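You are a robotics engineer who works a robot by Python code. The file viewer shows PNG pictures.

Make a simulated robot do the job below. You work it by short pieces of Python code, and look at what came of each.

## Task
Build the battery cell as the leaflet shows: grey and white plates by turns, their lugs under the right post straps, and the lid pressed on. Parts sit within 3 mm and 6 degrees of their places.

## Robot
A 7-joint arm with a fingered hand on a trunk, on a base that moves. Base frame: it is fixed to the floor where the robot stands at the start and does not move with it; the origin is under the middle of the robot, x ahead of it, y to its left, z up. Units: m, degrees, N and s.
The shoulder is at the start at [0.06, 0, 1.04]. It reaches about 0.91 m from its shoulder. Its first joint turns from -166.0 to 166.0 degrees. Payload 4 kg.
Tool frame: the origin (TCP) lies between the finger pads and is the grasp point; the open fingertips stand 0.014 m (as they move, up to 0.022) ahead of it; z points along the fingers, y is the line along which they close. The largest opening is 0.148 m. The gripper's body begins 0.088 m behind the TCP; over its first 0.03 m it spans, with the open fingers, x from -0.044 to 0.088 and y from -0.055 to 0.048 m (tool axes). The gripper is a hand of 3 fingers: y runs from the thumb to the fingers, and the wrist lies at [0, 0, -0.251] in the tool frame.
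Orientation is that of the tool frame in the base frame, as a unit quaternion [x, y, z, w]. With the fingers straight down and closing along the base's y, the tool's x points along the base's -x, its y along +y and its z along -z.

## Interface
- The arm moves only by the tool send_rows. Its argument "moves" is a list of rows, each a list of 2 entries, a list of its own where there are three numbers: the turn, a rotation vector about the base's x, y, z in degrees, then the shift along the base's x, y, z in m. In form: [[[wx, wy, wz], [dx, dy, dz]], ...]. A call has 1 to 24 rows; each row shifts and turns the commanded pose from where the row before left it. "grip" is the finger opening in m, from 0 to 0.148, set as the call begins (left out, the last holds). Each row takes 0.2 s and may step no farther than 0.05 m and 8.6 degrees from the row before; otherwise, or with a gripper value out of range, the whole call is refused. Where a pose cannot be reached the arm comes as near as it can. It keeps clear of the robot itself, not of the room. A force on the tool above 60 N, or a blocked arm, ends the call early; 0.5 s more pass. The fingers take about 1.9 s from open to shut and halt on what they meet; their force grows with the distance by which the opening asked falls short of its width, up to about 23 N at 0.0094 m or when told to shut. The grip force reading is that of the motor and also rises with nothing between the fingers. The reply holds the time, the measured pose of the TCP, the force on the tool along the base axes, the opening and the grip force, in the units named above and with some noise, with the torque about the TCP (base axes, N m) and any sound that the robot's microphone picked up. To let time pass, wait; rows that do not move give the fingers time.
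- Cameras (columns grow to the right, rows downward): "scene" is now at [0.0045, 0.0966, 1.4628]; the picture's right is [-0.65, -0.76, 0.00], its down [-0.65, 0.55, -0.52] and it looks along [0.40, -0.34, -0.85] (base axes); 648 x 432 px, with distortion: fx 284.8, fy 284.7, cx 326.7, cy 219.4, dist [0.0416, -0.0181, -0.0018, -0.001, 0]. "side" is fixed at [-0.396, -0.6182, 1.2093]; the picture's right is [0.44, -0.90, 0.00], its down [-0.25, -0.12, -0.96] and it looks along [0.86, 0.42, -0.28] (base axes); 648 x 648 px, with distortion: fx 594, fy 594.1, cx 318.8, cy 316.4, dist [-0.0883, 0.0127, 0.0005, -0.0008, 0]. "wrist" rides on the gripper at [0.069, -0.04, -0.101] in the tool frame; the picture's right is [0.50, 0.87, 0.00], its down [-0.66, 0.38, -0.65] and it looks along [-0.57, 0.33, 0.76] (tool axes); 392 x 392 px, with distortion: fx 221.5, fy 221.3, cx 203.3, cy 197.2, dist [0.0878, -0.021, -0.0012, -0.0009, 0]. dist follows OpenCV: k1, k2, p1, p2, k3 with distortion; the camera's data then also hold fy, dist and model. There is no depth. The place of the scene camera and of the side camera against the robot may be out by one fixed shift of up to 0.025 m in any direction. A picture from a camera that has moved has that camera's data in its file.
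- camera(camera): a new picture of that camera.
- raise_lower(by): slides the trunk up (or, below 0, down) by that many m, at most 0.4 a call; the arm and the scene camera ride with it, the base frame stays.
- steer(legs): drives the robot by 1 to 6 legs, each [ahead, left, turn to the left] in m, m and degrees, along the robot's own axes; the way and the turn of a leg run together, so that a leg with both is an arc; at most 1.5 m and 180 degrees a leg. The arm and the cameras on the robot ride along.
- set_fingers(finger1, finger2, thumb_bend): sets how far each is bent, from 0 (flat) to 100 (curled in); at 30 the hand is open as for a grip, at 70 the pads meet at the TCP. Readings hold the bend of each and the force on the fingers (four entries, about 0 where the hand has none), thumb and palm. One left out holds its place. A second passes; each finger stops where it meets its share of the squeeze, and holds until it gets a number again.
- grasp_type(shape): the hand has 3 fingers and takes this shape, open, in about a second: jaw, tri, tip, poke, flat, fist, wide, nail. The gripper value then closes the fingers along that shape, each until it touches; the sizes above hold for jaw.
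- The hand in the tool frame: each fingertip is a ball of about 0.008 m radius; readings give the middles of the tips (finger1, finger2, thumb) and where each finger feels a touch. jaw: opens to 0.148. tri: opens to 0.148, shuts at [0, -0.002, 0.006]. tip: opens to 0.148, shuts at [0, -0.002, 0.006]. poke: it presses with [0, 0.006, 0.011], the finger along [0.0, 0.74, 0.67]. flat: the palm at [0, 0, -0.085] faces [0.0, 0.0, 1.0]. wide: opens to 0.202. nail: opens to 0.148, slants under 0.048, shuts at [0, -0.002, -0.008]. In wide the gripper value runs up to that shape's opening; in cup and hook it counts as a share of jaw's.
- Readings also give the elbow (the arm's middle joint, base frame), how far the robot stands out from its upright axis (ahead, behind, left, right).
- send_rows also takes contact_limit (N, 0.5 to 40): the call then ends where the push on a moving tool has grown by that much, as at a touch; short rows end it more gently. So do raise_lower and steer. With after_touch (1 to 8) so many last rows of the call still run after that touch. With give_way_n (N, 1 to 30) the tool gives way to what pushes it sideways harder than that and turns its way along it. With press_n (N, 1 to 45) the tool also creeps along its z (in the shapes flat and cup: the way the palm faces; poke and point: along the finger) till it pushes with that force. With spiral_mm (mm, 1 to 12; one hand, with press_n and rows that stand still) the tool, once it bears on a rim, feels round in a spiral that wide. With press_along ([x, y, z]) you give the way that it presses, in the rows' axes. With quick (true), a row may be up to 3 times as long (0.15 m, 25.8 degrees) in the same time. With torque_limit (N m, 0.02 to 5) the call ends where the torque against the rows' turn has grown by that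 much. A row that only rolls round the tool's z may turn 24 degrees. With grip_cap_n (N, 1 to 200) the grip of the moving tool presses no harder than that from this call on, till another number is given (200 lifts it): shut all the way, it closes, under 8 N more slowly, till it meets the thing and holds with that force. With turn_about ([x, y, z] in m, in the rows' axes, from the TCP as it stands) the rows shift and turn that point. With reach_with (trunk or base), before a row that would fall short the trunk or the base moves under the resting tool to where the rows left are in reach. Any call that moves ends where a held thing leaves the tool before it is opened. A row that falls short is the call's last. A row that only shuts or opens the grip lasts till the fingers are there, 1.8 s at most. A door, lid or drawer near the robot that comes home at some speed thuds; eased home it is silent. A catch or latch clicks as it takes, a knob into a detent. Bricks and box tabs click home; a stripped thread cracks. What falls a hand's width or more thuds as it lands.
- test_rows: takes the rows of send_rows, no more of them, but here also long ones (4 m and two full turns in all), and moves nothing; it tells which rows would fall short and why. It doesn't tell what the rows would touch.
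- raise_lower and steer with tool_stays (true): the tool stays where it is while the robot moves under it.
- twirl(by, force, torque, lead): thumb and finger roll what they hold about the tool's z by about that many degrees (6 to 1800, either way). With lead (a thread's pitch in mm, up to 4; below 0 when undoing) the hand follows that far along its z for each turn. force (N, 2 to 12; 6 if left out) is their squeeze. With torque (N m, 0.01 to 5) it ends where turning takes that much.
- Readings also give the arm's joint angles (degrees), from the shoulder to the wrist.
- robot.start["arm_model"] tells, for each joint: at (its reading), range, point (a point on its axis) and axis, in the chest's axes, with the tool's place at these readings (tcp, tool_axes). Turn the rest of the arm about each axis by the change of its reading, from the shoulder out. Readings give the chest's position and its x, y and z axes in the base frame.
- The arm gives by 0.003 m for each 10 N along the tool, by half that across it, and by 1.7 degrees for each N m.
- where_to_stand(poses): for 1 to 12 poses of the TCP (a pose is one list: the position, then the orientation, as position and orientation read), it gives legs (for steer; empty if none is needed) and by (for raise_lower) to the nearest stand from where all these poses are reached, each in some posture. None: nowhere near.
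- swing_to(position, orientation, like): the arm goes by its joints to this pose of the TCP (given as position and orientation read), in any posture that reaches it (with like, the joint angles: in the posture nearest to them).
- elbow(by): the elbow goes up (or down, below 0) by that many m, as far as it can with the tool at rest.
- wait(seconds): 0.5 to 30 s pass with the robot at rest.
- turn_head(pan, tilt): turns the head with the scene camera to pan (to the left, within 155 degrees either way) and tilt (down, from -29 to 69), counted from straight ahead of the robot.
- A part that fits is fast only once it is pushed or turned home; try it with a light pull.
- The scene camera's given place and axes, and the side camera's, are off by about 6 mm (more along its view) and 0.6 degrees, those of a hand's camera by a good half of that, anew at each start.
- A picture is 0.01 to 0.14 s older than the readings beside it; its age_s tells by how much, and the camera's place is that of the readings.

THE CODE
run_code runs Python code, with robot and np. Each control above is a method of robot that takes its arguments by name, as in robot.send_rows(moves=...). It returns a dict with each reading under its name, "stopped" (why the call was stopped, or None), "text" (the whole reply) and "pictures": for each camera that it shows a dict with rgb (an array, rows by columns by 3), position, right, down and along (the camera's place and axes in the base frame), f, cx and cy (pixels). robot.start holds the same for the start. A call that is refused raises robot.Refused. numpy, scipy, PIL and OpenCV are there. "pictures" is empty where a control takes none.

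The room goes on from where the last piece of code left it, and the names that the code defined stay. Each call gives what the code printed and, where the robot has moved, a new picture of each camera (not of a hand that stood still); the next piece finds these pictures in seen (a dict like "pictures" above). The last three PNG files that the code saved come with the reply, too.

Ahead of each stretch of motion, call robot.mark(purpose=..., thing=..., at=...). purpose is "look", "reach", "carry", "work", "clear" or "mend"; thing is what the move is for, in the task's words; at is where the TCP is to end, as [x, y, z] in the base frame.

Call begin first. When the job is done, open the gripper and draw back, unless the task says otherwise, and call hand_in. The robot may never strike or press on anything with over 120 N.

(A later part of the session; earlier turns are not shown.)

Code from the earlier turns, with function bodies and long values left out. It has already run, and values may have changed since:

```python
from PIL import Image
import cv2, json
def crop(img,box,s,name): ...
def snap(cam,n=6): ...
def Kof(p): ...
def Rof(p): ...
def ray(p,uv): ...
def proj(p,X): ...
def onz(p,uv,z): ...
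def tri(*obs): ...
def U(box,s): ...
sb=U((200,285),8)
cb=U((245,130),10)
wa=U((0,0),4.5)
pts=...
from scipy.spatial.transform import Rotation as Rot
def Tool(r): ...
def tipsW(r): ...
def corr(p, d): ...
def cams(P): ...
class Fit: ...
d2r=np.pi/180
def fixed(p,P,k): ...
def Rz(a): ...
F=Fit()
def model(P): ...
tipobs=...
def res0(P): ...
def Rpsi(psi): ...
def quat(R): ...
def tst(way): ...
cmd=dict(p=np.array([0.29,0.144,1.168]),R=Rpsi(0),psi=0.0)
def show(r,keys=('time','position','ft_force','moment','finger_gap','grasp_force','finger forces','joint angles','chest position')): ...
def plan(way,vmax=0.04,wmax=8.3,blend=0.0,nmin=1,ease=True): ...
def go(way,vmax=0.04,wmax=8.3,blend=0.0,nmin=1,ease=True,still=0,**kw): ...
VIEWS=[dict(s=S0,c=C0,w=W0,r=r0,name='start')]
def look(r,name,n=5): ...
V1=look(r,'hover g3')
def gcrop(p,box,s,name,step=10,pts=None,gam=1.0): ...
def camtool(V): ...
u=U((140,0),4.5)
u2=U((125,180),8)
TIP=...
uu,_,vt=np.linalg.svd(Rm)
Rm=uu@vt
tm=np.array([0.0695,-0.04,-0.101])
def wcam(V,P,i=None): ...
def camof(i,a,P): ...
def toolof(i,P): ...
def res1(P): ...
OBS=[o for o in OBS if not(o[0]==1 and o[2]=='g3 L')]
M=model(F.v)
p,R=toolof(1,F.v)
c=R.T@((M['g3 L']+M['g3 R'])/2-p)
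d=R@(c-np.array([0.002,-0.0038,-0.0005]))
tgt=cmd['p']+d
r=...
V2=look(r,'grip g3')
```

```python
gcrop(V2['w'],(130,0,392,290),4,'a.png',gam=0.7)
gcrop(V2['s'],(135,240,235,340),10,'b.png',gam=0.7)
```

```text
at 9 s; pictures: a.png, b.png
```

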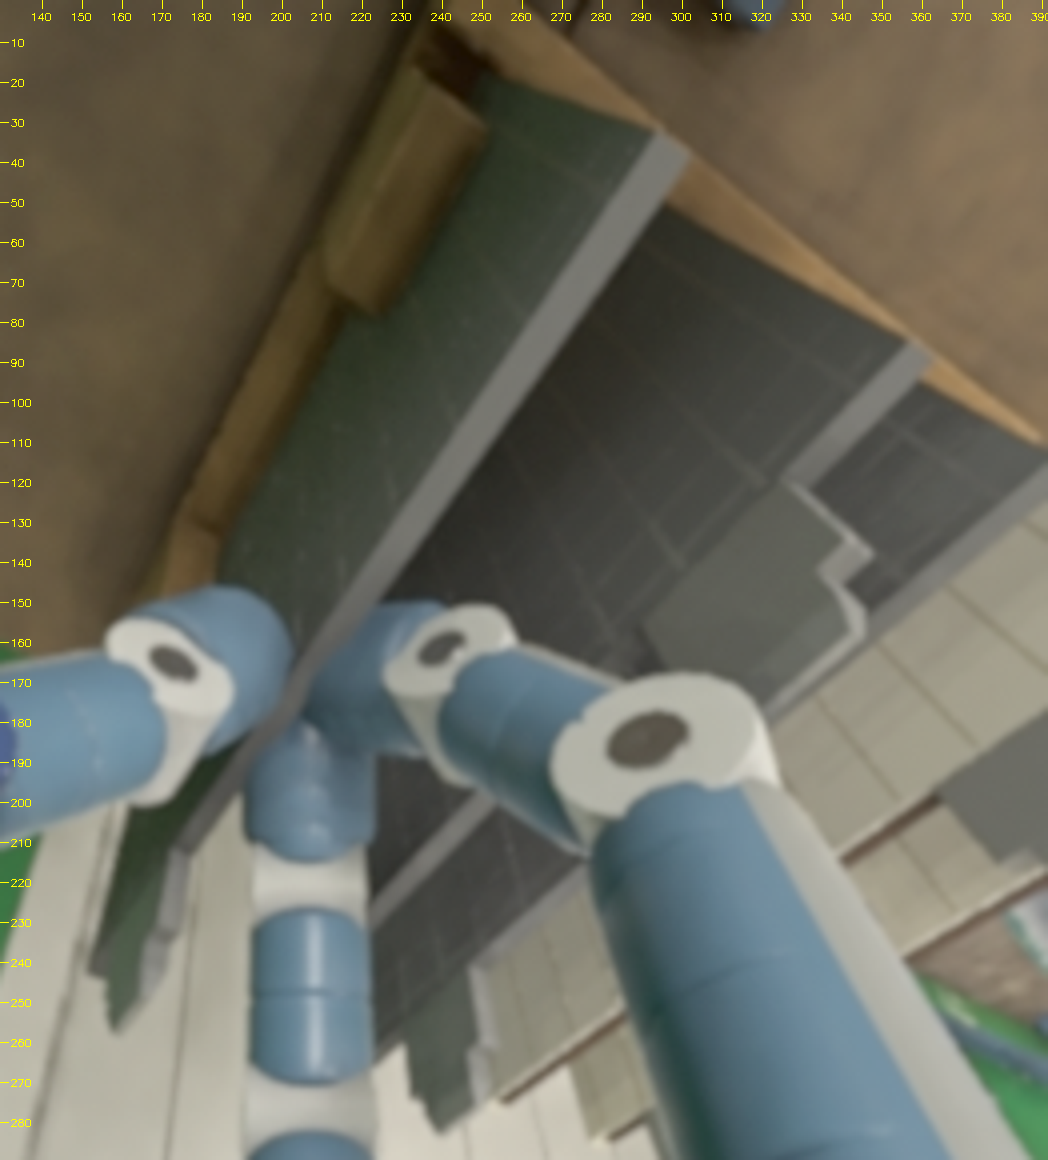

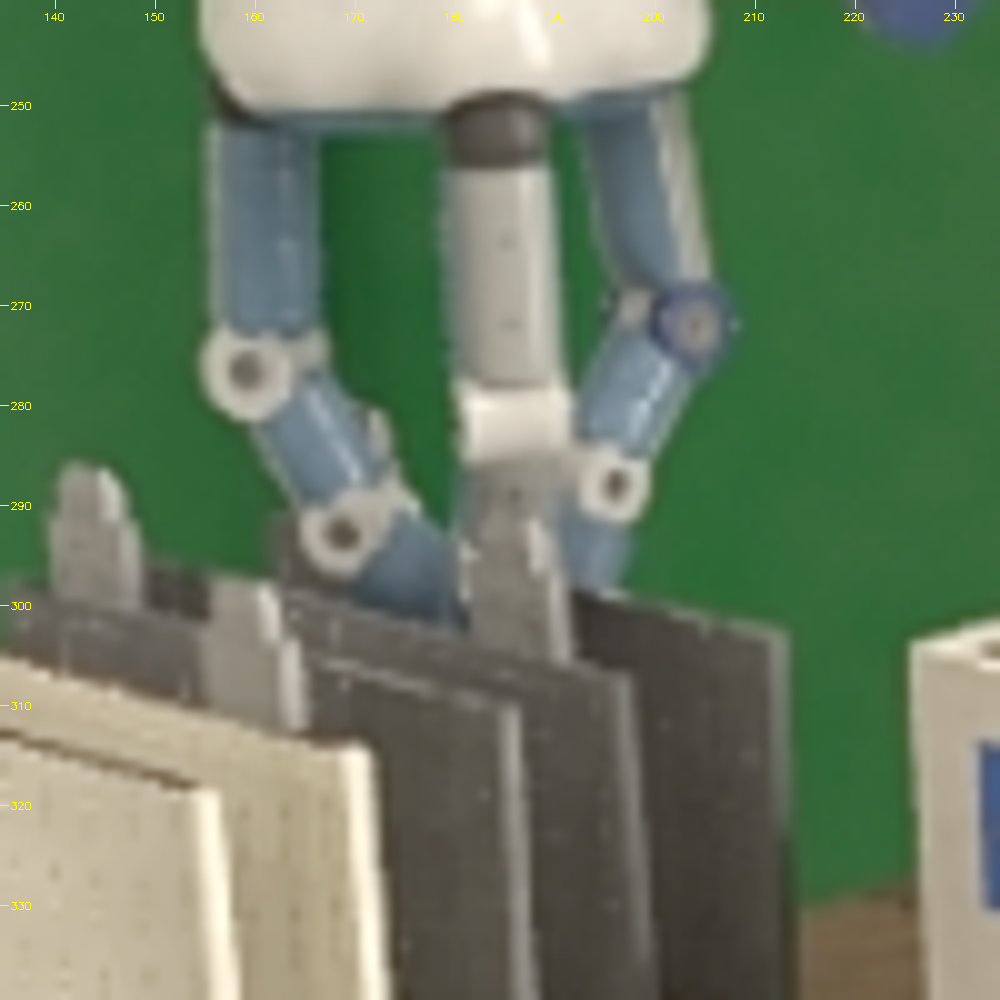

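```python
robot.mark(purpose='carry',thing='grey plate 1',at=[0.421,-0.118,0.945])
tgt=cmd['p']+[0,0,0.14]
r=go([(tgt,78.1)],vmax=0.018,still=2)
print(r['text'])
V3=look(r,'lift g3')
gcrop(V3['w'],(130,0,392,290),4,'a.png',gam=0.7)
gcrop(V3['s'],(135,190,265,320),8,'b.png',gam=0.7)
```

```text
stopped: None | {'time': 11.3, 'position': [0.4383, 0.0883, 1.064], 'ft_force': [-0.3, -0.8, -3.1], 'moment': [0.02, 0.03, -0.02], 'finger_gap': 0.005, 'grasp_force': 23.0, 'finger forces': [0.0, 0.0, 0.0, 0.0, 20.4, 0.1], 'joint angles': [-24.3, 5.6, -12.0, 100.8, 1.3, 73.8, -156.1], 'chest position': [0.0007, -0.0004, 1.0398]} dR [-0.07  0.09 -0.12] cmd [0.4377 0.0871 1.0654] 78.1
touch [None, None, [-0.0004, -0.0064, 0.0046]]
time: 11.3
position: [0.4383, 0.0883, 1.064]
orientation: [-0.629, 0.777, 0.0, -0.001]
ft_force: [-0.3, -0.8, -3.1]
mean force: [-0.22, -0.11, -3.17]
moment: [0.02, 0.03, -0.02]
finger_gap: 0.005
grasp_force: 23.0
shape: jaw
bend: [71.0, 71.0, 68.0]
finger forces: [0.0, 0.0, 0.0, 0.0, 20.4, 0.1]
fingertips: [[0.0052, 0.0037, 0.0053], [-0.0053, 0.0033, 0.005], [0.0004, -0.0113, 0.0044]]
touch: [-, -, [-0.0004, -0.0064, 0.0046]]
joint angles: [-24.3, 5.6, -12.0, 100.8, 1.3, 73.8, -156.1]
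elbow: [0.1251, 0.0174, 1.3685]
joints allow a turn about the tool's z of: [330.0, -10.0]
trunk travel left (down, up): [-0.475, 0.115]
robot x, y, heading: [0.0007, 0.0012, 0.2]
stands out: [0.497, 0.285, 0.299, 0.261]
chest position: [0.0007, -0.0004, 1.0398]
chest axes: [[1.0, 0.0, -0.0002], [0.0, 1.0, -0.0001], [0.0002, 0.0001, 1.0]]
head pan, tilt: [-40.2, 58.5]
at 11 s; pictures: scene, wrist, side, a.png, b.png
```

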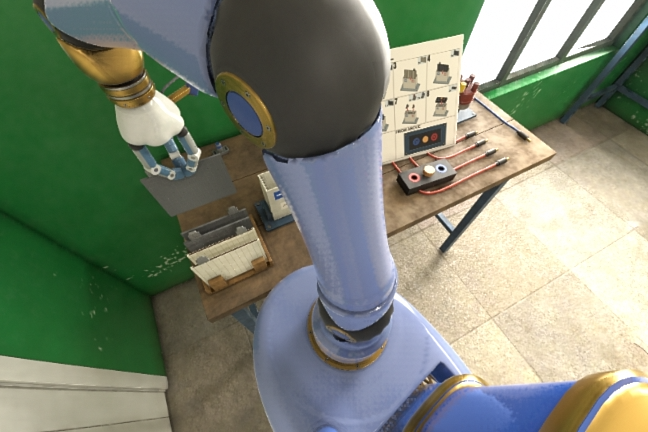

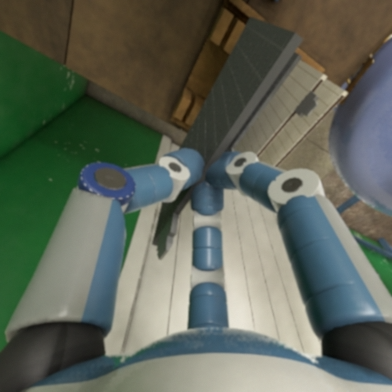

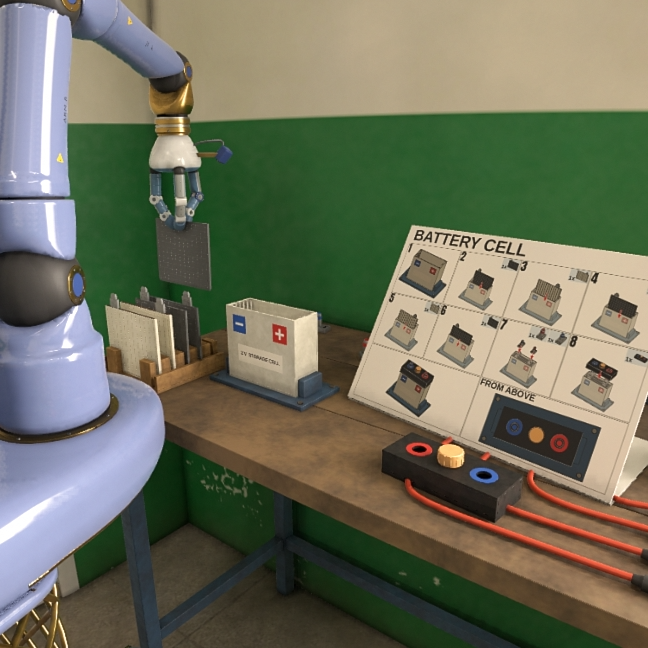

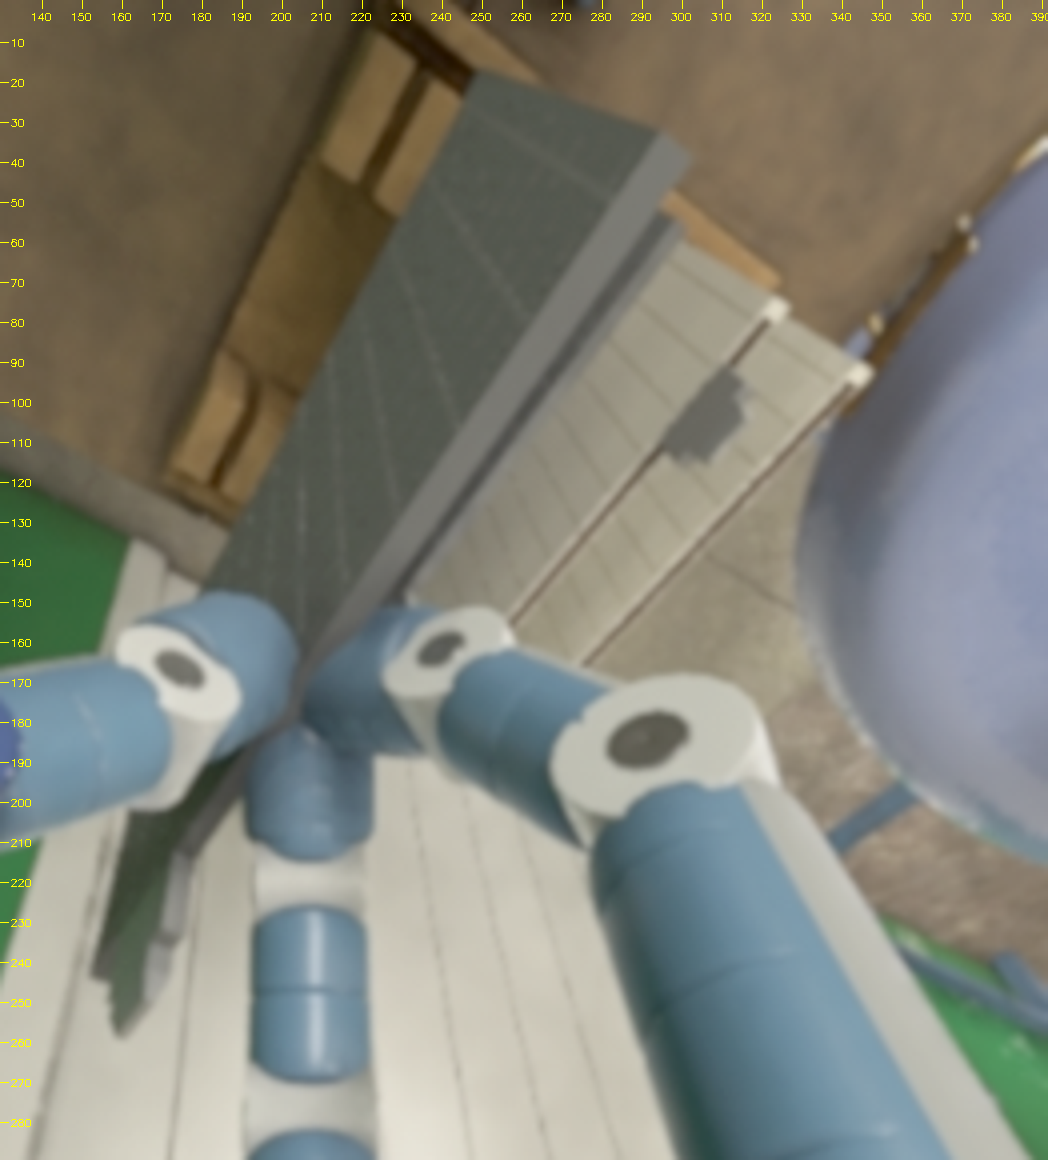

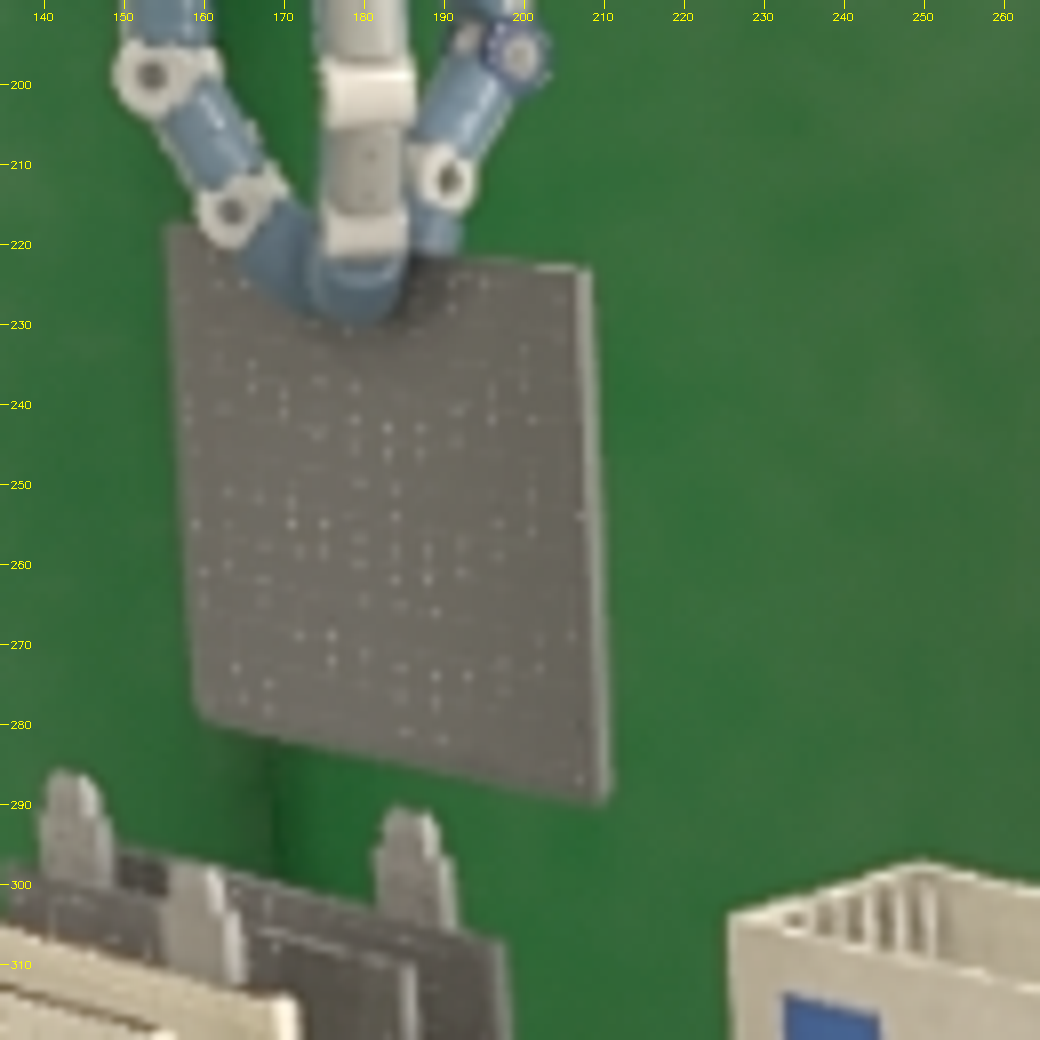

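```python
cs_=F.v['case']; nrm=Rz(cs_[3])[:,0]; lat=Rz(cs_[3])[:,1]
tgt=cs_[:3]+nrm*(0.02-0.0043)+lat*0.002; tgt[2]=1.063
r=go([(tgt,78.0)],vmax=0.025,still=2)
V4=look(r,'hover slot1')
M=model(F.v); mp=np.array([M[k] for k in M])
gcrop(V4['w'],(110,0,360,250),4.5,'a.png',gam=0.8,pts=proj(wcam(V4,F.v),mp))
gcrop(V4['s'],(215,205,345,335),8,'b.png',gam=0.9)
```

```text
stopped: None | {'time': 16.0, 'position': [0.4204, -0.1172, 1.0643], 'ft_force': [-0.8, 0.0, -3.1], 'moment': [0.01, -0.01, 0.02], 'finger_gap': 0.005, 'grasp_force': 23.0, 'finger forces': [0.0, 0.0, 0.0, 0.0, 20.3, 0.1], 'joint angles': [84.7, 45.2, 104.5, 102.8, -43.2, 91.0, -143.6], 'chest position': [0.0008, -0.0005, 1.0393]} dR [ 0.09  0.07 -0.02] cmd [ 0.4206 -0.1165  1.063 ] 78.0
touch [None, None, [0.0, -0.0061, 0.0046]]
at 16 s; pictures: scene, wrist, side, a.png, b.png
```

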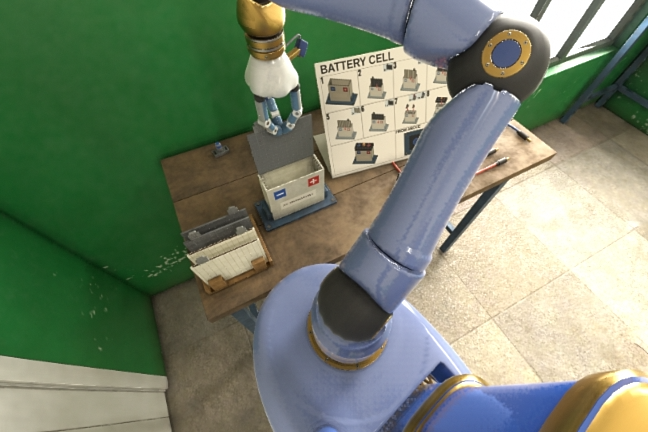

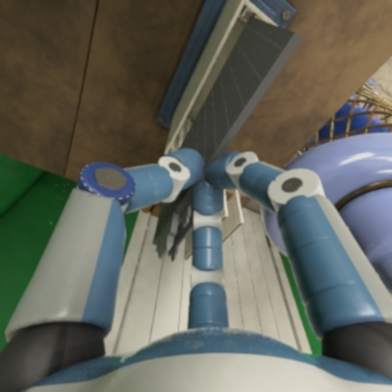

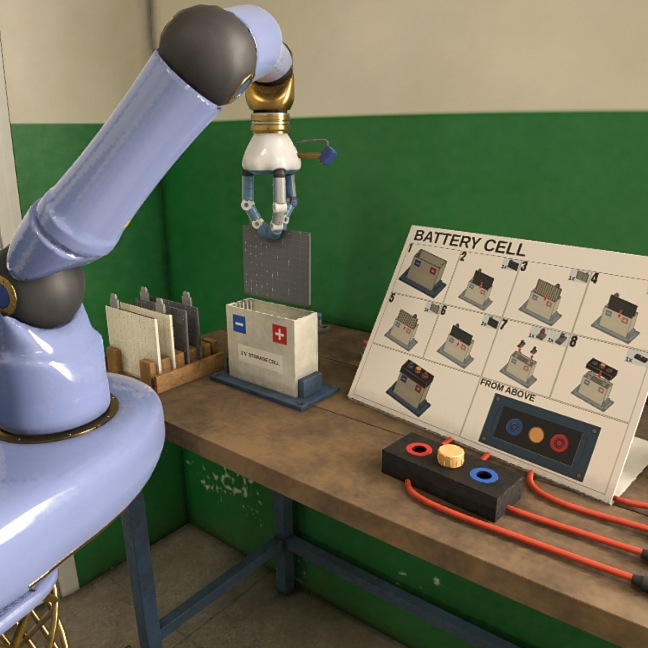

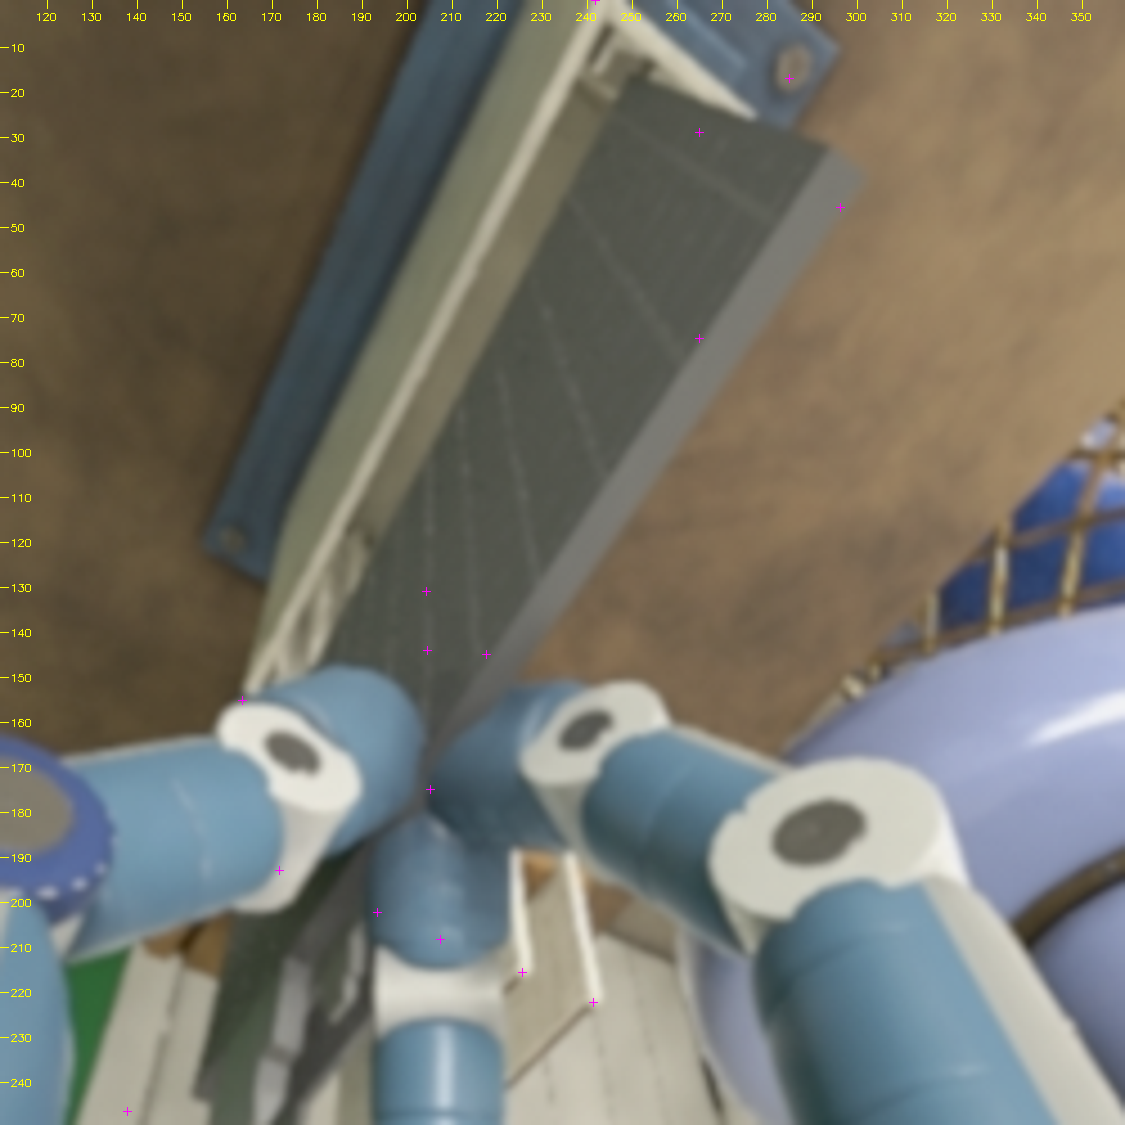

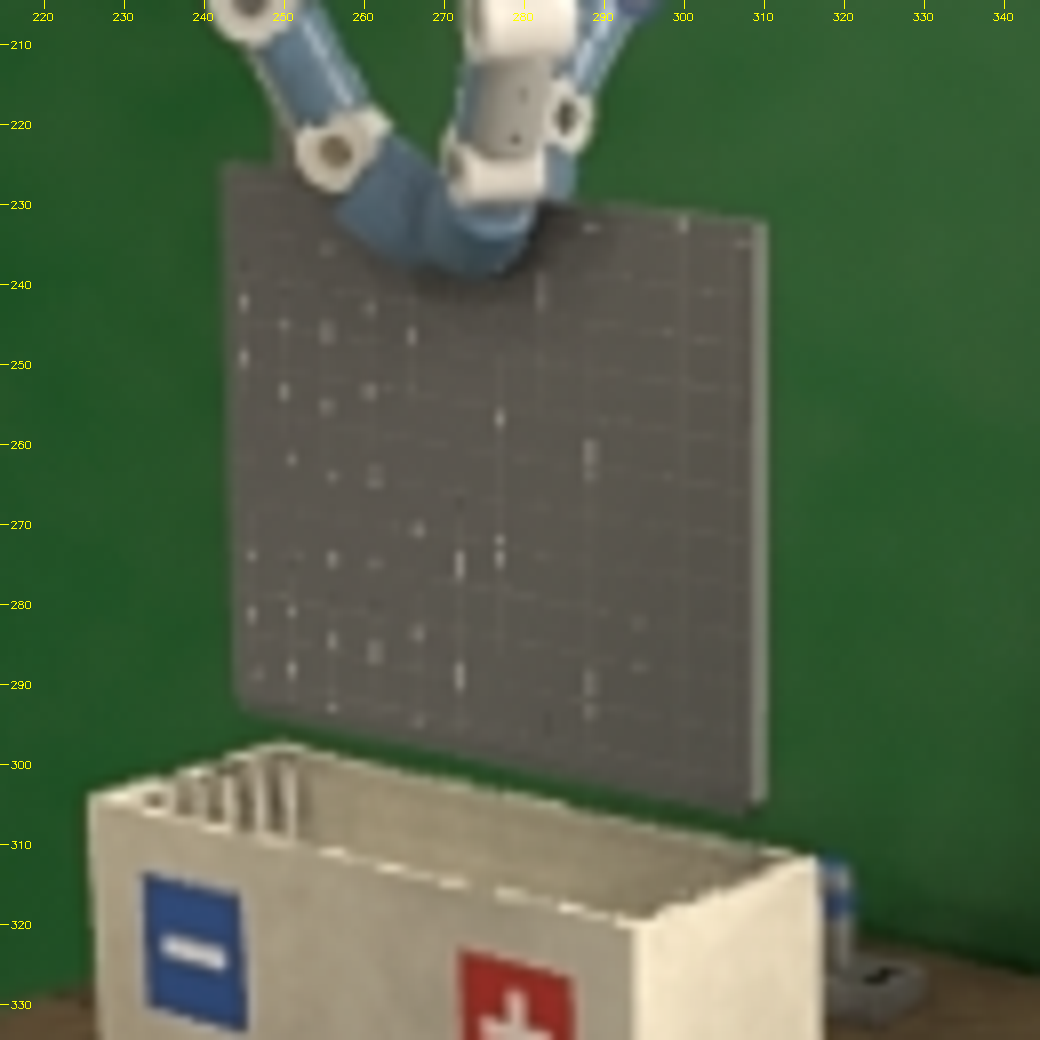

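```python
from scipy.ndimage import map_coordinates, gaussian_filter1d
def undist(p,uv):
    return cv2.undistortPointsIter(np.array(uv,float).reshape(-1,1,2),Kof(p),np.array(p['dist'],float),None,None,(3,50,1e-9)).reshape(-1,2)
def find_edge(p,A,B,t0,t1,rad=2.5,mode='edge',n=None):
    L=np.linalg.norm(np.diff(proj(p,[A+(B-A)*t0,A+(B-A)*t1]),axis=0))
    n=n or int(np.clip(L/7,3,12)); out=[]
    img=p['rgb'].astype(float); H,W=img.shape[:2]
    for t in t0+(t1-t0)*(np.arange(n)+.5)/n:
        c,c2=proj(p,[A+(B-A)*t,A+(B-A)*(t+1e-3)]); tg=(c2-c)/np.linalg.norm(c2-c); nm=np.array([-tg[1],tg[0]])
        if not(3<c[0]<W-4 and 3<c[1]<H-4): continue
        s=np.arange(-rad-3,rad+3.01,0.1); hw=min(3,L/n/2); a=np.linspace(-hw,hw,7)
        G=c+s[:,None,None]*nm+a[None,:,None]*tg
        pr=np.stack([map_coordinates(img[:,:,k],[G[...,1],G[...,0]],order=1,mode='nearest').mean(1) for k in range(3)],1)
        if mode=='edge': g=np.linalg.norm(gaussian_filter1d(pr,5,axis=0,order=1),axis=1)
        else: g=-gaussian_filter1d(pr.sum(1),8,order=2,truncate=6)*(1 if mode=='ridge' else -1)
        m=np.abs(s)<=rad; idx=np.where(m)[0]; j=idx[np.argmax(g[idx])]
        if j in (idx[0],idx[-1]): continue
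        out.append(c+s[j]*nm)
    return np.array(out).reshape(-1,2)
EDG=[]
def add_edge(i,a,fA,fB,t0=0.1,t1=0.9,rad=2.5,mode='edge',sig=0.35,tag=''):
    e=dict(i=i,a=a,fA=fA,fB=fB,t0=t0,t1=t1,rad=rad,mode=mode,sig=sig,tag=tag); EDG.append(e); meas(e); return e
def meas(e,rad=None):
    P=F.v; p=camof(e['i'],e['a'],P)
    e['uv']=find_edge(p,e['fA'](P),e['fB'](P),e['t0'],e['t1'],rad or e['rad'],e['mode'])
    e['n']=np.c_[undist(p,e['uv']),np.ones(len(e['uv']))] if len(e['uv']) else np.zeros((0,3))
def eres(e,P,C):
    k=(e['i'],e['a'])
    if k not in C: C[k]=camof(*k,P)
    p=C[k]; R=Rof(p); l=np.cross(R@(e['fA'](P)-p['position']),R@(e['fB'](P)-p['position'])); l=l/np.hypot(l[0],l[1])
    return e['n']@l*p['f']
def caseP(i,j,l,inset=0):
    def f(P):
        c=P['case'];a,b,h=P['cdim'];w=P['wall'][0]*inset
        return c[:3]+Rz(c[3])@np.array([i*(a/2-w),j*(b/2-w),-l*h])
    return f
def heldP(v,key,dim,sx,sy,sz):
    def f(P):
        p,R=toolof(v,P);q=P[key];w,t,h=P[dim]
        return p+R@(q[:3]+Rot.from_rotvec(q[3:]).as_matrix()@np.array([sx*w/2,sy*t/2,sz*h]))
    return f
F.add('wall',[0.003],0.0005); F.add('gdim',[0.140,0.004,0.114],[.002,.0005,.003]); F.add('h1',[0.002,-0.0042,-0.001,0,0,0],[.003,.001,.003,.03,.03,.03])
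F.add('scr',[0.035,0.095,0.0])
for i in (2,3,4): F.add('e%d'%i,np.zeros(6),[.0008]*3+[.1*d2r]*3)
_model=model
def model(P):
    M=_model(P); c=P['case']
    if 'scr' in P:
        for k,(i,j) in dict(FL=(-1,1),FR=(-1,-1),BL=(1,1),BR=(1,-1)).items():
            M['screw '+k]=c[:3]+Rz(c[3])@np.array([i*P['scr'][0],j*P['scr'][1],-P['cdim'][2]+P['scr'][2]])
    return M
u=U((110,0),4.5)
OBS+=[(4,'w','screw BL',u(232,541),.5),(4,'w','screw FR',u(793,66),.5),(0,'w','screw BL',wa(346,432),.7),(0,'c','screw BL',cb(130,742),.6),(0,'s','screw BR',sb(1055,814),.6),(4,'w','w1 L',u(597,1000),.7),(4,'w','w2 L',u(526,973),.7)]
u=U((130,0),4)
OBS+=[(3,'w','w2 R',u(781,303),.5),(3,'w','w1 R',u(866,368),.5),(2,'w','g2 R',u(921,349),.6),(2,'w','w2 L',u(492,1112),.9)]
def resall(P):
    C={}; r=[res1(P)]
    for e in EDG:
        if len(e['n']): r.append(eres(e,P,C)/e['sig']/np.sqrt(max(1,len(e['n'])/3)))
    return np.concatenate(r)
print(F.solve(resall))
def drawE(i,a,box,s,name,segs=None,gam=0.9):
    p=camof(i,a,F.v); pts_=[u for e in EDG if e['i']==i and e['a']==a for u in e['uv']]
    gcrop(VIEWS[i][a],box,s,name,pts=pts_,gam=gam); im=np.array(Image.open(name))
    S=[(e['fA'](F.v),e['fB'](F.v)) for e in EDG if e['i']==i and e['a']==a]+(segs or [])
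    for A,B in S:
        q=proj(p,np.linspace(A,B,12)); q=(q-box[:2]+.5)*s
        if np.abs(q).max()<1e4: cv2.polylines(im,[np.round(q*16).astype(np.int32)],False,(0,255,255),1,cv2.LINE_AA,4)
    Image.fromarray(im).save(name)
def boxsegs(f):
    S=[]
    for a in (-1,1):
        for l in (0,1): S+=[(f(a,-1,l)(F.v),f(a,1,l)(F.v)),(f(-1,a,l)(F.v),f(1,a,l)(F.v))]
        for b in (-1,1): S.append((f(a,b,0)(F.v),f(a,b,1)(F.v)))
    return S
H=lambda v,key='h1',dim='gdim':(lambda sx,sy,sz:heldP(v,key,dim,sx,sy,sz))
S=boxsegs(caseP)+boxsegs(H(4))
drawE(4,'w',(140,0,320,180),6,'a.png',S);drawE(4,'s',(205,215,345,415),5.5,'b.png',S);drawE(4,'c',(240,110,345,235),8,'c.png',S)
```

```text
code7:28: RuntimeWarning: invalid value encountered in sqrt
  C=np.linalg.pinv(r.jac.T@r.jac); s.sd=un(np.sqrt(np.diag(C))); s.r=r
506.83337986361346
at 16 s; pictures: a.png, b.png, c.png
```

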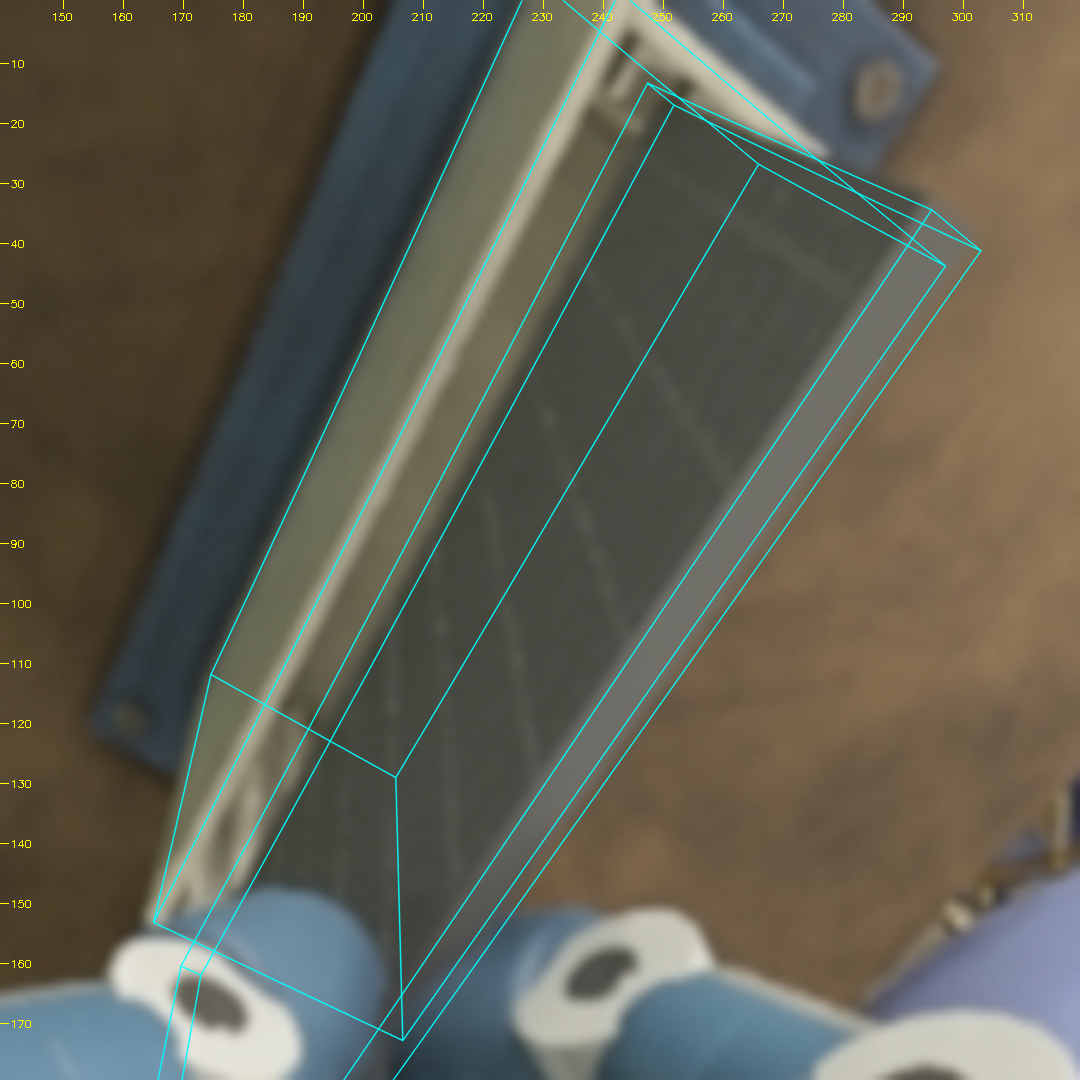

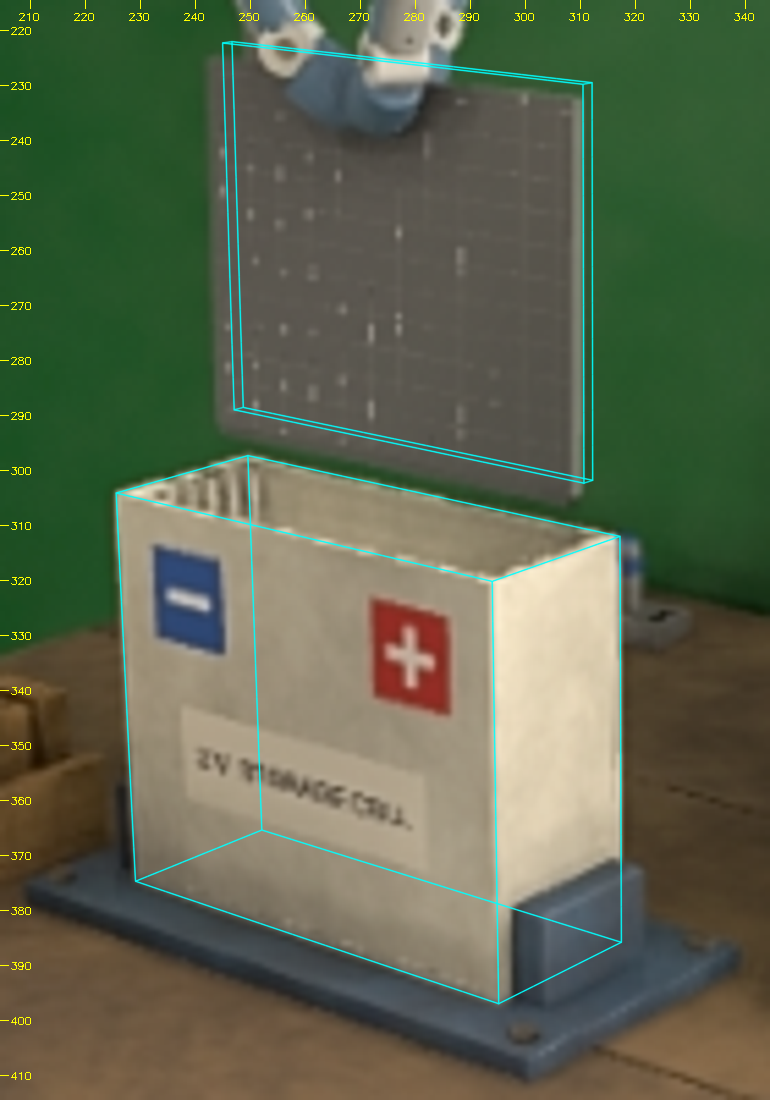

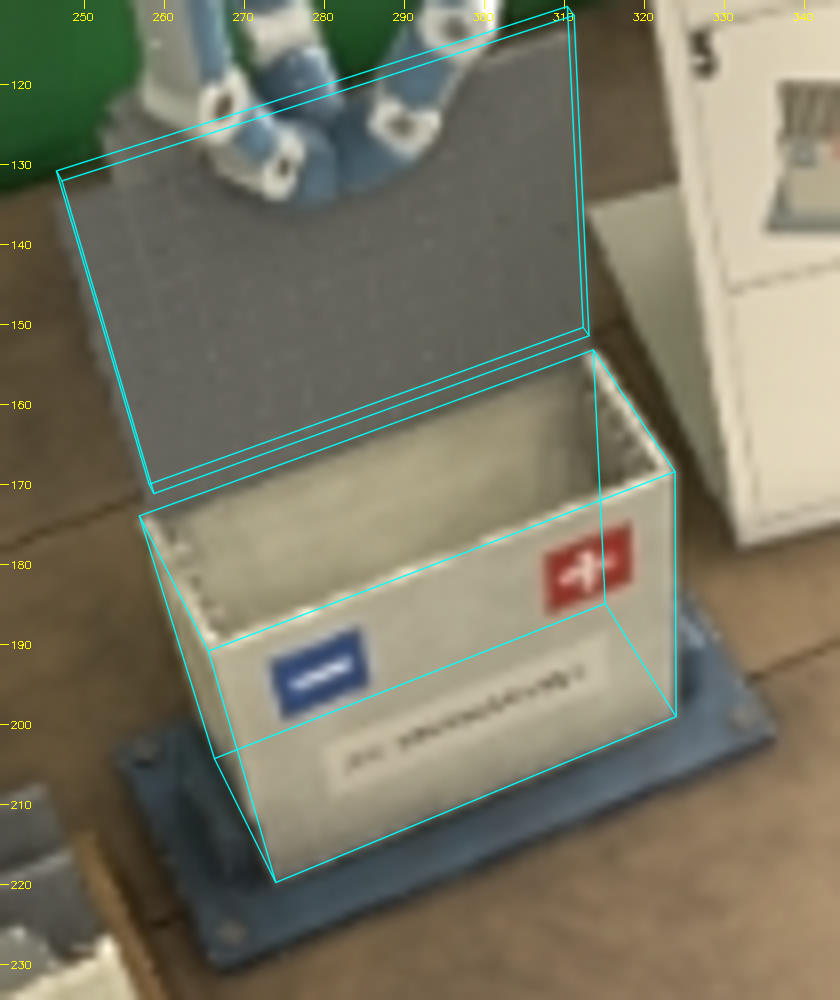

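```python
for V in VIEWS: 
    t,Rr=camtool(V); print(V['name'],t,Rot.from_matrix(Rr@Rm.T).as_rotvec(degrees=True),V['c']['position'],V['c']['along'],V['c']['right'])
def report(thr=2.5):
    P=F.v;M=model(P)
    for i,a,k,uv,s in OBS:
        d=proj(camof(i,a,P),M[k])[0]-uv
        if np.abs(d).max()/s>thr: print('pt',i,a,k,np.round(d,1))
    for i,a,k,uv,s in TIP:
        p,R=toolof(i,P); d=proj(camof(i,a,P),p+R@VIEWS[i]['r']['fingertips'][k])[0]-uv
        if np.abs(d).max()/s>thr: print('tip',i,a,k,np.round(d,1))
    C={}
    for e in EDG:
        d=eres(e,P,C)
        if len(d)==0 or np.abs(d).max()/e['sig']>thr: print('edge',e['i'],e['a'],e['tag'],np.round(d,1))
report()
for k in F.v: print(k,F.v[k])
```

```text
start [ 0.0696 -0.0377 -0.0989] [-0.0844 -0.0359  0.0364] [0.0045 0.0966 1.4628] [ 0.3986 -0.3371 -0.8529] [-0.6457 -0.7636  0.0001]
hover g3 [ 0.0698 -0.0409 -0.1016] [ 0.1285 -0.0915  0.091 ] [0.0046 0.0966 1.4628] [ 0.3986 -0.3371 -0.8529] [-0.6457 -0.7636  0.0001]
grip g3 [ 0.069  -0.0393 -0.1007] [ 0.1313 -0.0396  0.0186] [0.0047 0.0966 1.4628] [ 0.3985 -0.3371 -0.8529] [-0.6457 -0.7636  0.0001]
lift g3 [ 0.0682 -0.0384 -0.1005] [0.0504 0.0355 0.013 ] [0.0048 0.0967 1.4628] [ 0.3984 -0.3372 -0.853 ] [-0.6457 -0.7636  0.0002]
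hover slot1 [ 0.0678 -0.0391 -0.1002] [-0.0069 -0.1118  0.0377] [0.0049 0.0965 1.4624] [ 0.3984 -0.337  -0.8531] [-0.6457 -0.7636  0.0002]
pt 4 w w1 L [-42.2  40.9]
pt 4 w w2 L [-40.1  42.6]
tip 0 w 2 [11.7 -1.3]
tip 0 w 0 [-10.   -4.2]
shift [-0.005   0.0176 -0.0081]
s [-0.0024  0.0019  0.0097 -0.0039  0.0012  0.003 ]
c [ 0.0022 -0.0014 -0.0049  0.0048 -0.0007 -0.0119]
w [-0.0021  0.0024  0.0029 -0.0066 -0.0005  0.0066]
case [ 0.4046 -0.1153  0.936  -0.2145]
cdim [0.0564 0.15   0.1264]
rack [ 0.3802  0.098   0.924  -0.2118]
pw [0.141]
px [-0.0604 -0.0302  0.0024  0.0267  0.0615]
py [ 0.0001 -0.      0.0004  0.     -0.0006]
screw FL [ 0.3982 -0.0189  0.816 ]
screw FR [ 0.3481 -0.1895  0.8004]
minus [ 0.3856 -0.0659  0.9081]
plus [ 0.3669 -0.1527  0.9082]
e0 [-0.0007  0.0002 -0.0017  0.0004  0.0014  0.0003]
e1 [ 0.0003 -0.001   0.0003  0.0002  0.0002  0.0009]
wall [0.003]
gdim [0.14  0.004 0.114]
h1 [ 0.002  -0.0042 -0.001   0.     -0.     -0.    ]
scr [0.0409 0.0953 0.0012]
e2 [-0.0009 -0.0001 -0.0005 -0.0004 -0.0002  0.0002]
e3 [ 0.0003  0.0001 -0.0001  0.0001 -0.0002 -0.    ]
e4 [ 0.0009  0.0004  0.0019  0.0022  0.0005 -0.0031]
at 16 s; pictures: none, as the robot has not moved
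```

```python
OBS=[(i,a,(k.replace(' L',' R') if i==4 and k in('w1 L','w2 L') else k),uv,s) for i,a,k,uv,s in OBS]
TIP=[t for t in TIP if not(t[0]==0 and t[1]=='w' and t[2]!=1)]
for k in ['screw FL','screw FR']: F.pr[k]=(F.v[k].copy(),np.array(.01))
F.v['h1']=np.array([0.0005,-0.0042,0.001,0,0,0]); F.v['gdim'][2]=0.116
F.solve(resall)
EDG.clear()
def case_edges_fixed(i):
    add_edge(i,'s',caseP(-1,1,0),caseP(-1,1,1),.05,.6,tag='FLv');add_edge(i,'s',caseP(1,-1,0),caseP(1,-1,1),.3,.7,tag='BRv');add_edge(i,'s',caseP(-1,-1,0),caseP(-1,-1,1),.05,.7,tag='FRv')
    add_edge(i,'s',caseP(1,1,0),caseP(1,-1,0),tag='rear top',rad=1.5);add_edge(i,'s',caseP(-1,1,0),caseP(1,1,0),tag='left top',rad=1.5);add_edge(i,'s',caseP(-1,1,1),caseP(-1,-1,1),tag='front bot')
    add_edge(i,'s',caseP(-1,1,0,.5),caseP(-1,-1,0,.5),.2,.9,mode='ridge',tag='front rim',rad=1.5)
    add_edge(i,'c',caseP(1,1,0),caseP(1,-1,0),tag='rear top',rad=1.5);add_edge(i,'c',caseP(1,-1,0),caseP(-1,-1,0),tag='right top',rad=1.5)
    add_edge(i,'c',caseP(-1,-1,0),caseP(-1,-1,1),tag='FRv',rad=1.5);add_edge(i,'c',caseP(-1,1,1),caseP(-1,-1,1),tag='front bot',rad=1.5);add_edge(i,'c',caseP(1,1,0),caseP(1,1,1),tag='BLv',rad=1.5)
    add_edge(i,'c',caseP(-1,1,0,.5),caseP(-1,-1,0,.5),mode='ridge',tag='front rim',rad=1.5)
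case_edges_fixed(0)
add_edge(0,'w',caseP(-1,1,0,.5),caseP(-1,-1,0,.5),.03,.3,mode='ridge',tag='front rim');add_edge(0,'w',caseP(-1,1,1),caseP(-1,-1,1),.03,.6,tag='front bot');add_edge(0,'w',caseP(-1,1,0),caseP(-1,1,1),.2,.9,tag='FLv')
add_edge(4,'w',caseP(1,1,0,.5),caseP(1,-1,0,.5),.2,.95,mode='ridge',tag='rear rim',rad=3);add_edge(4,'w',caseP(1,1,1),caseP(1,-1,1),.05,.9,tag='rear bot');add_edge(4,'w',caseP(1,1,0),caseP(1,1,1),.1,.9,tag='BLv')
add_edge(4,'w',caseP(1,-1,0),caseP(-1,-1,0),.1,.55,tag='right top',rad=3)
def plate_wrist(v,h,rad=3):
    add_edge(v,'w',h(1,-1,0),h(-1,-1,0),.02,.38,tag='top thumb',rad=rad);add_edge(v,'w',h(1,1,0),h(-1,1,0),.02,.35,tag='top fing',rad=rad)
    add_edge(v,'w',h(1,-1,0),h(1,-1,1),.03,.85,tag='near v',rad=rad+1);add_edge(v,'w',h(1,-1,1),h(-1,-1,1),.05,.75,tag='bottom',rad=rad)
def plate_side(v,h,s=1,rad=4):
    # s=+1: fingers face the front, tool x to the right
    add_edge(v,'s',h(-s,s,0),h(-s,s,1),tag='left',rad=rad);add_edge(v,'s',h(s,-s,0),h(s,-s,1),tag='right',rad=rad)
    add_edge(v,'s',h(-s,s,1),h(s,s,1),tag='bottom',rad=rad);add_edge(v,'s',h(-s,-s,0),h(s,-s,0),.7,.97,tag='top',rad=rad)
for v in (3,4): plate_wrist(v,H(v)); plate_side(v,H(v))
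h=H(4)
add_edge(4,'c',h(-1,-1,0),h(-1,-1,1),tag='left');add_edge(4,'c',h(1,1,0),h(1,1,1),tag='right');add_edge(4,'c',h(-1,1,1),h(1,1,1),tag='bottom',rad=3.5)
h=H(3)
add_edge(3,'c',h(-1,-1,0),h(-1,-1,1),tag='left');add_edge(3,'c',h(1,1,0),h(1,1,1),tag='right');add_edge(3,'c',h(-1,1,1),h(1,1,1),tag='bottom',rad=3.5)
print(F.solve(resall))
for e in EDG: meas(e,1.5)
print(F.solve(resall)); report()
for k in F.v: print(k,F.v[k],F.sd[k])
S=boxsegs(caseP)+boxsegs(H(4))
drawE(4,'w',(140,0,320,180),6,'a.png');drawE(4,'s',(205,215,345,415),5.5,'b.png',S);drawE(4,'c',(240,110,345,235),8,'c.png',S)
```

```text
91.67639709864076
55.48039042094633
shift [-0.0034  0.0147 -0.0068] [0.0041 0.0038 0.0043]
s [-0.0002  0.0024  0.0057 -0.0046 -0.0025  0.0042] [0.0033 0.0036 0.0047 0.0027 0.0031 0.0018]
c [ 0.0004 -0.0003 -0.0088  0.0028  0.0025 -0.0132] [0.0035 0.0032 0.0048 0.0029 0.0028 0.003 ]
w [-0.0024  0.0036  0.0021 -0.0002  0.002   0.0047] [0.0006 0.0005 0.001  0.0019 0.0023 0.0025]
case [ 0.4043 -0.1172  0.9364 -0.2159] [0.0008 0.001  0.0009 0.0033]
cdim [0.0569 0.1512 0.1269] [0.0004 0.0006 0.0006]
rack [ 0.3801  0.0973  0.9248 -0.2102] [0.0023 0.0009 0.0009 0.0035]
pw [0.1416] [0.0006]
px [-0.0604 -0.0302  0.0023  0.0267  0.0616] [0.0023 0.0023 0.0023 0.0023 0.0023]
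py [ 0.0002 -0.      0.0004  0.     -0.0006] [0.0004 0.0004 0.0004 0.0004 0.0004]
screw FL [ 0.3982 -0.0189  0.816 ] [0.01 0.01 0.01]
screw FR [ 0.3481 -0.1895  0.8004] [0.01 0.01 0.01]
minus [ 0.3857 -0.0674  0.9086] [0.0009 0.001  0.0012]
plus [ 0.367  -0.1547  0.9085] [0.0016 0.0013 0.0014]
e0 [-0.0001  0.0001 -0.0003  0.0004  0.0008 -0.0009] [0.0008 0.0007 0.0008 0.0016 0.0016 0.0016]
e1 [ 0.0004 -0.0011  0.0009  0.0004  0.0003  0.0006] [0.0006 0.0005 0.0007 0.0017 0.0017 0.0017]
wall [0.0025] [0.0004]
gdim [0.1436 0.004  0.1176] [0.0006 0.0001 0.0006]
h1 [ 0.0009 -0.0043 -0.0005 -0.0238  0.0017 -0.0025] [0.0006 0.0005 0.0009 0.0025 0.0027 0.0035]
scr [0.0406 0.0957 0.001 ] [0.0004 0.0004 0.0006]
e2 [-0.0008 -0.0005 -0.0002 -0.0002 -0.0001  0.0003] [0.0006 0.0005 0.0007 0.0017 0.0017 0.0017]
e3 [ 0.0006  0.0005  0.0004  0.0002  0.0001 -0.0003] [0.0006 0.0005 0.0006 0.0016 0.0016 0.0016]
e4 [-0.0001  0.0006 -0.0006  0.0002  0.0001  0.    ] [0.0006 0.0007 0.0006 0.0015 0.0015 0.0016]
at 16 s; pictures: a.png, b.png, c.png
```

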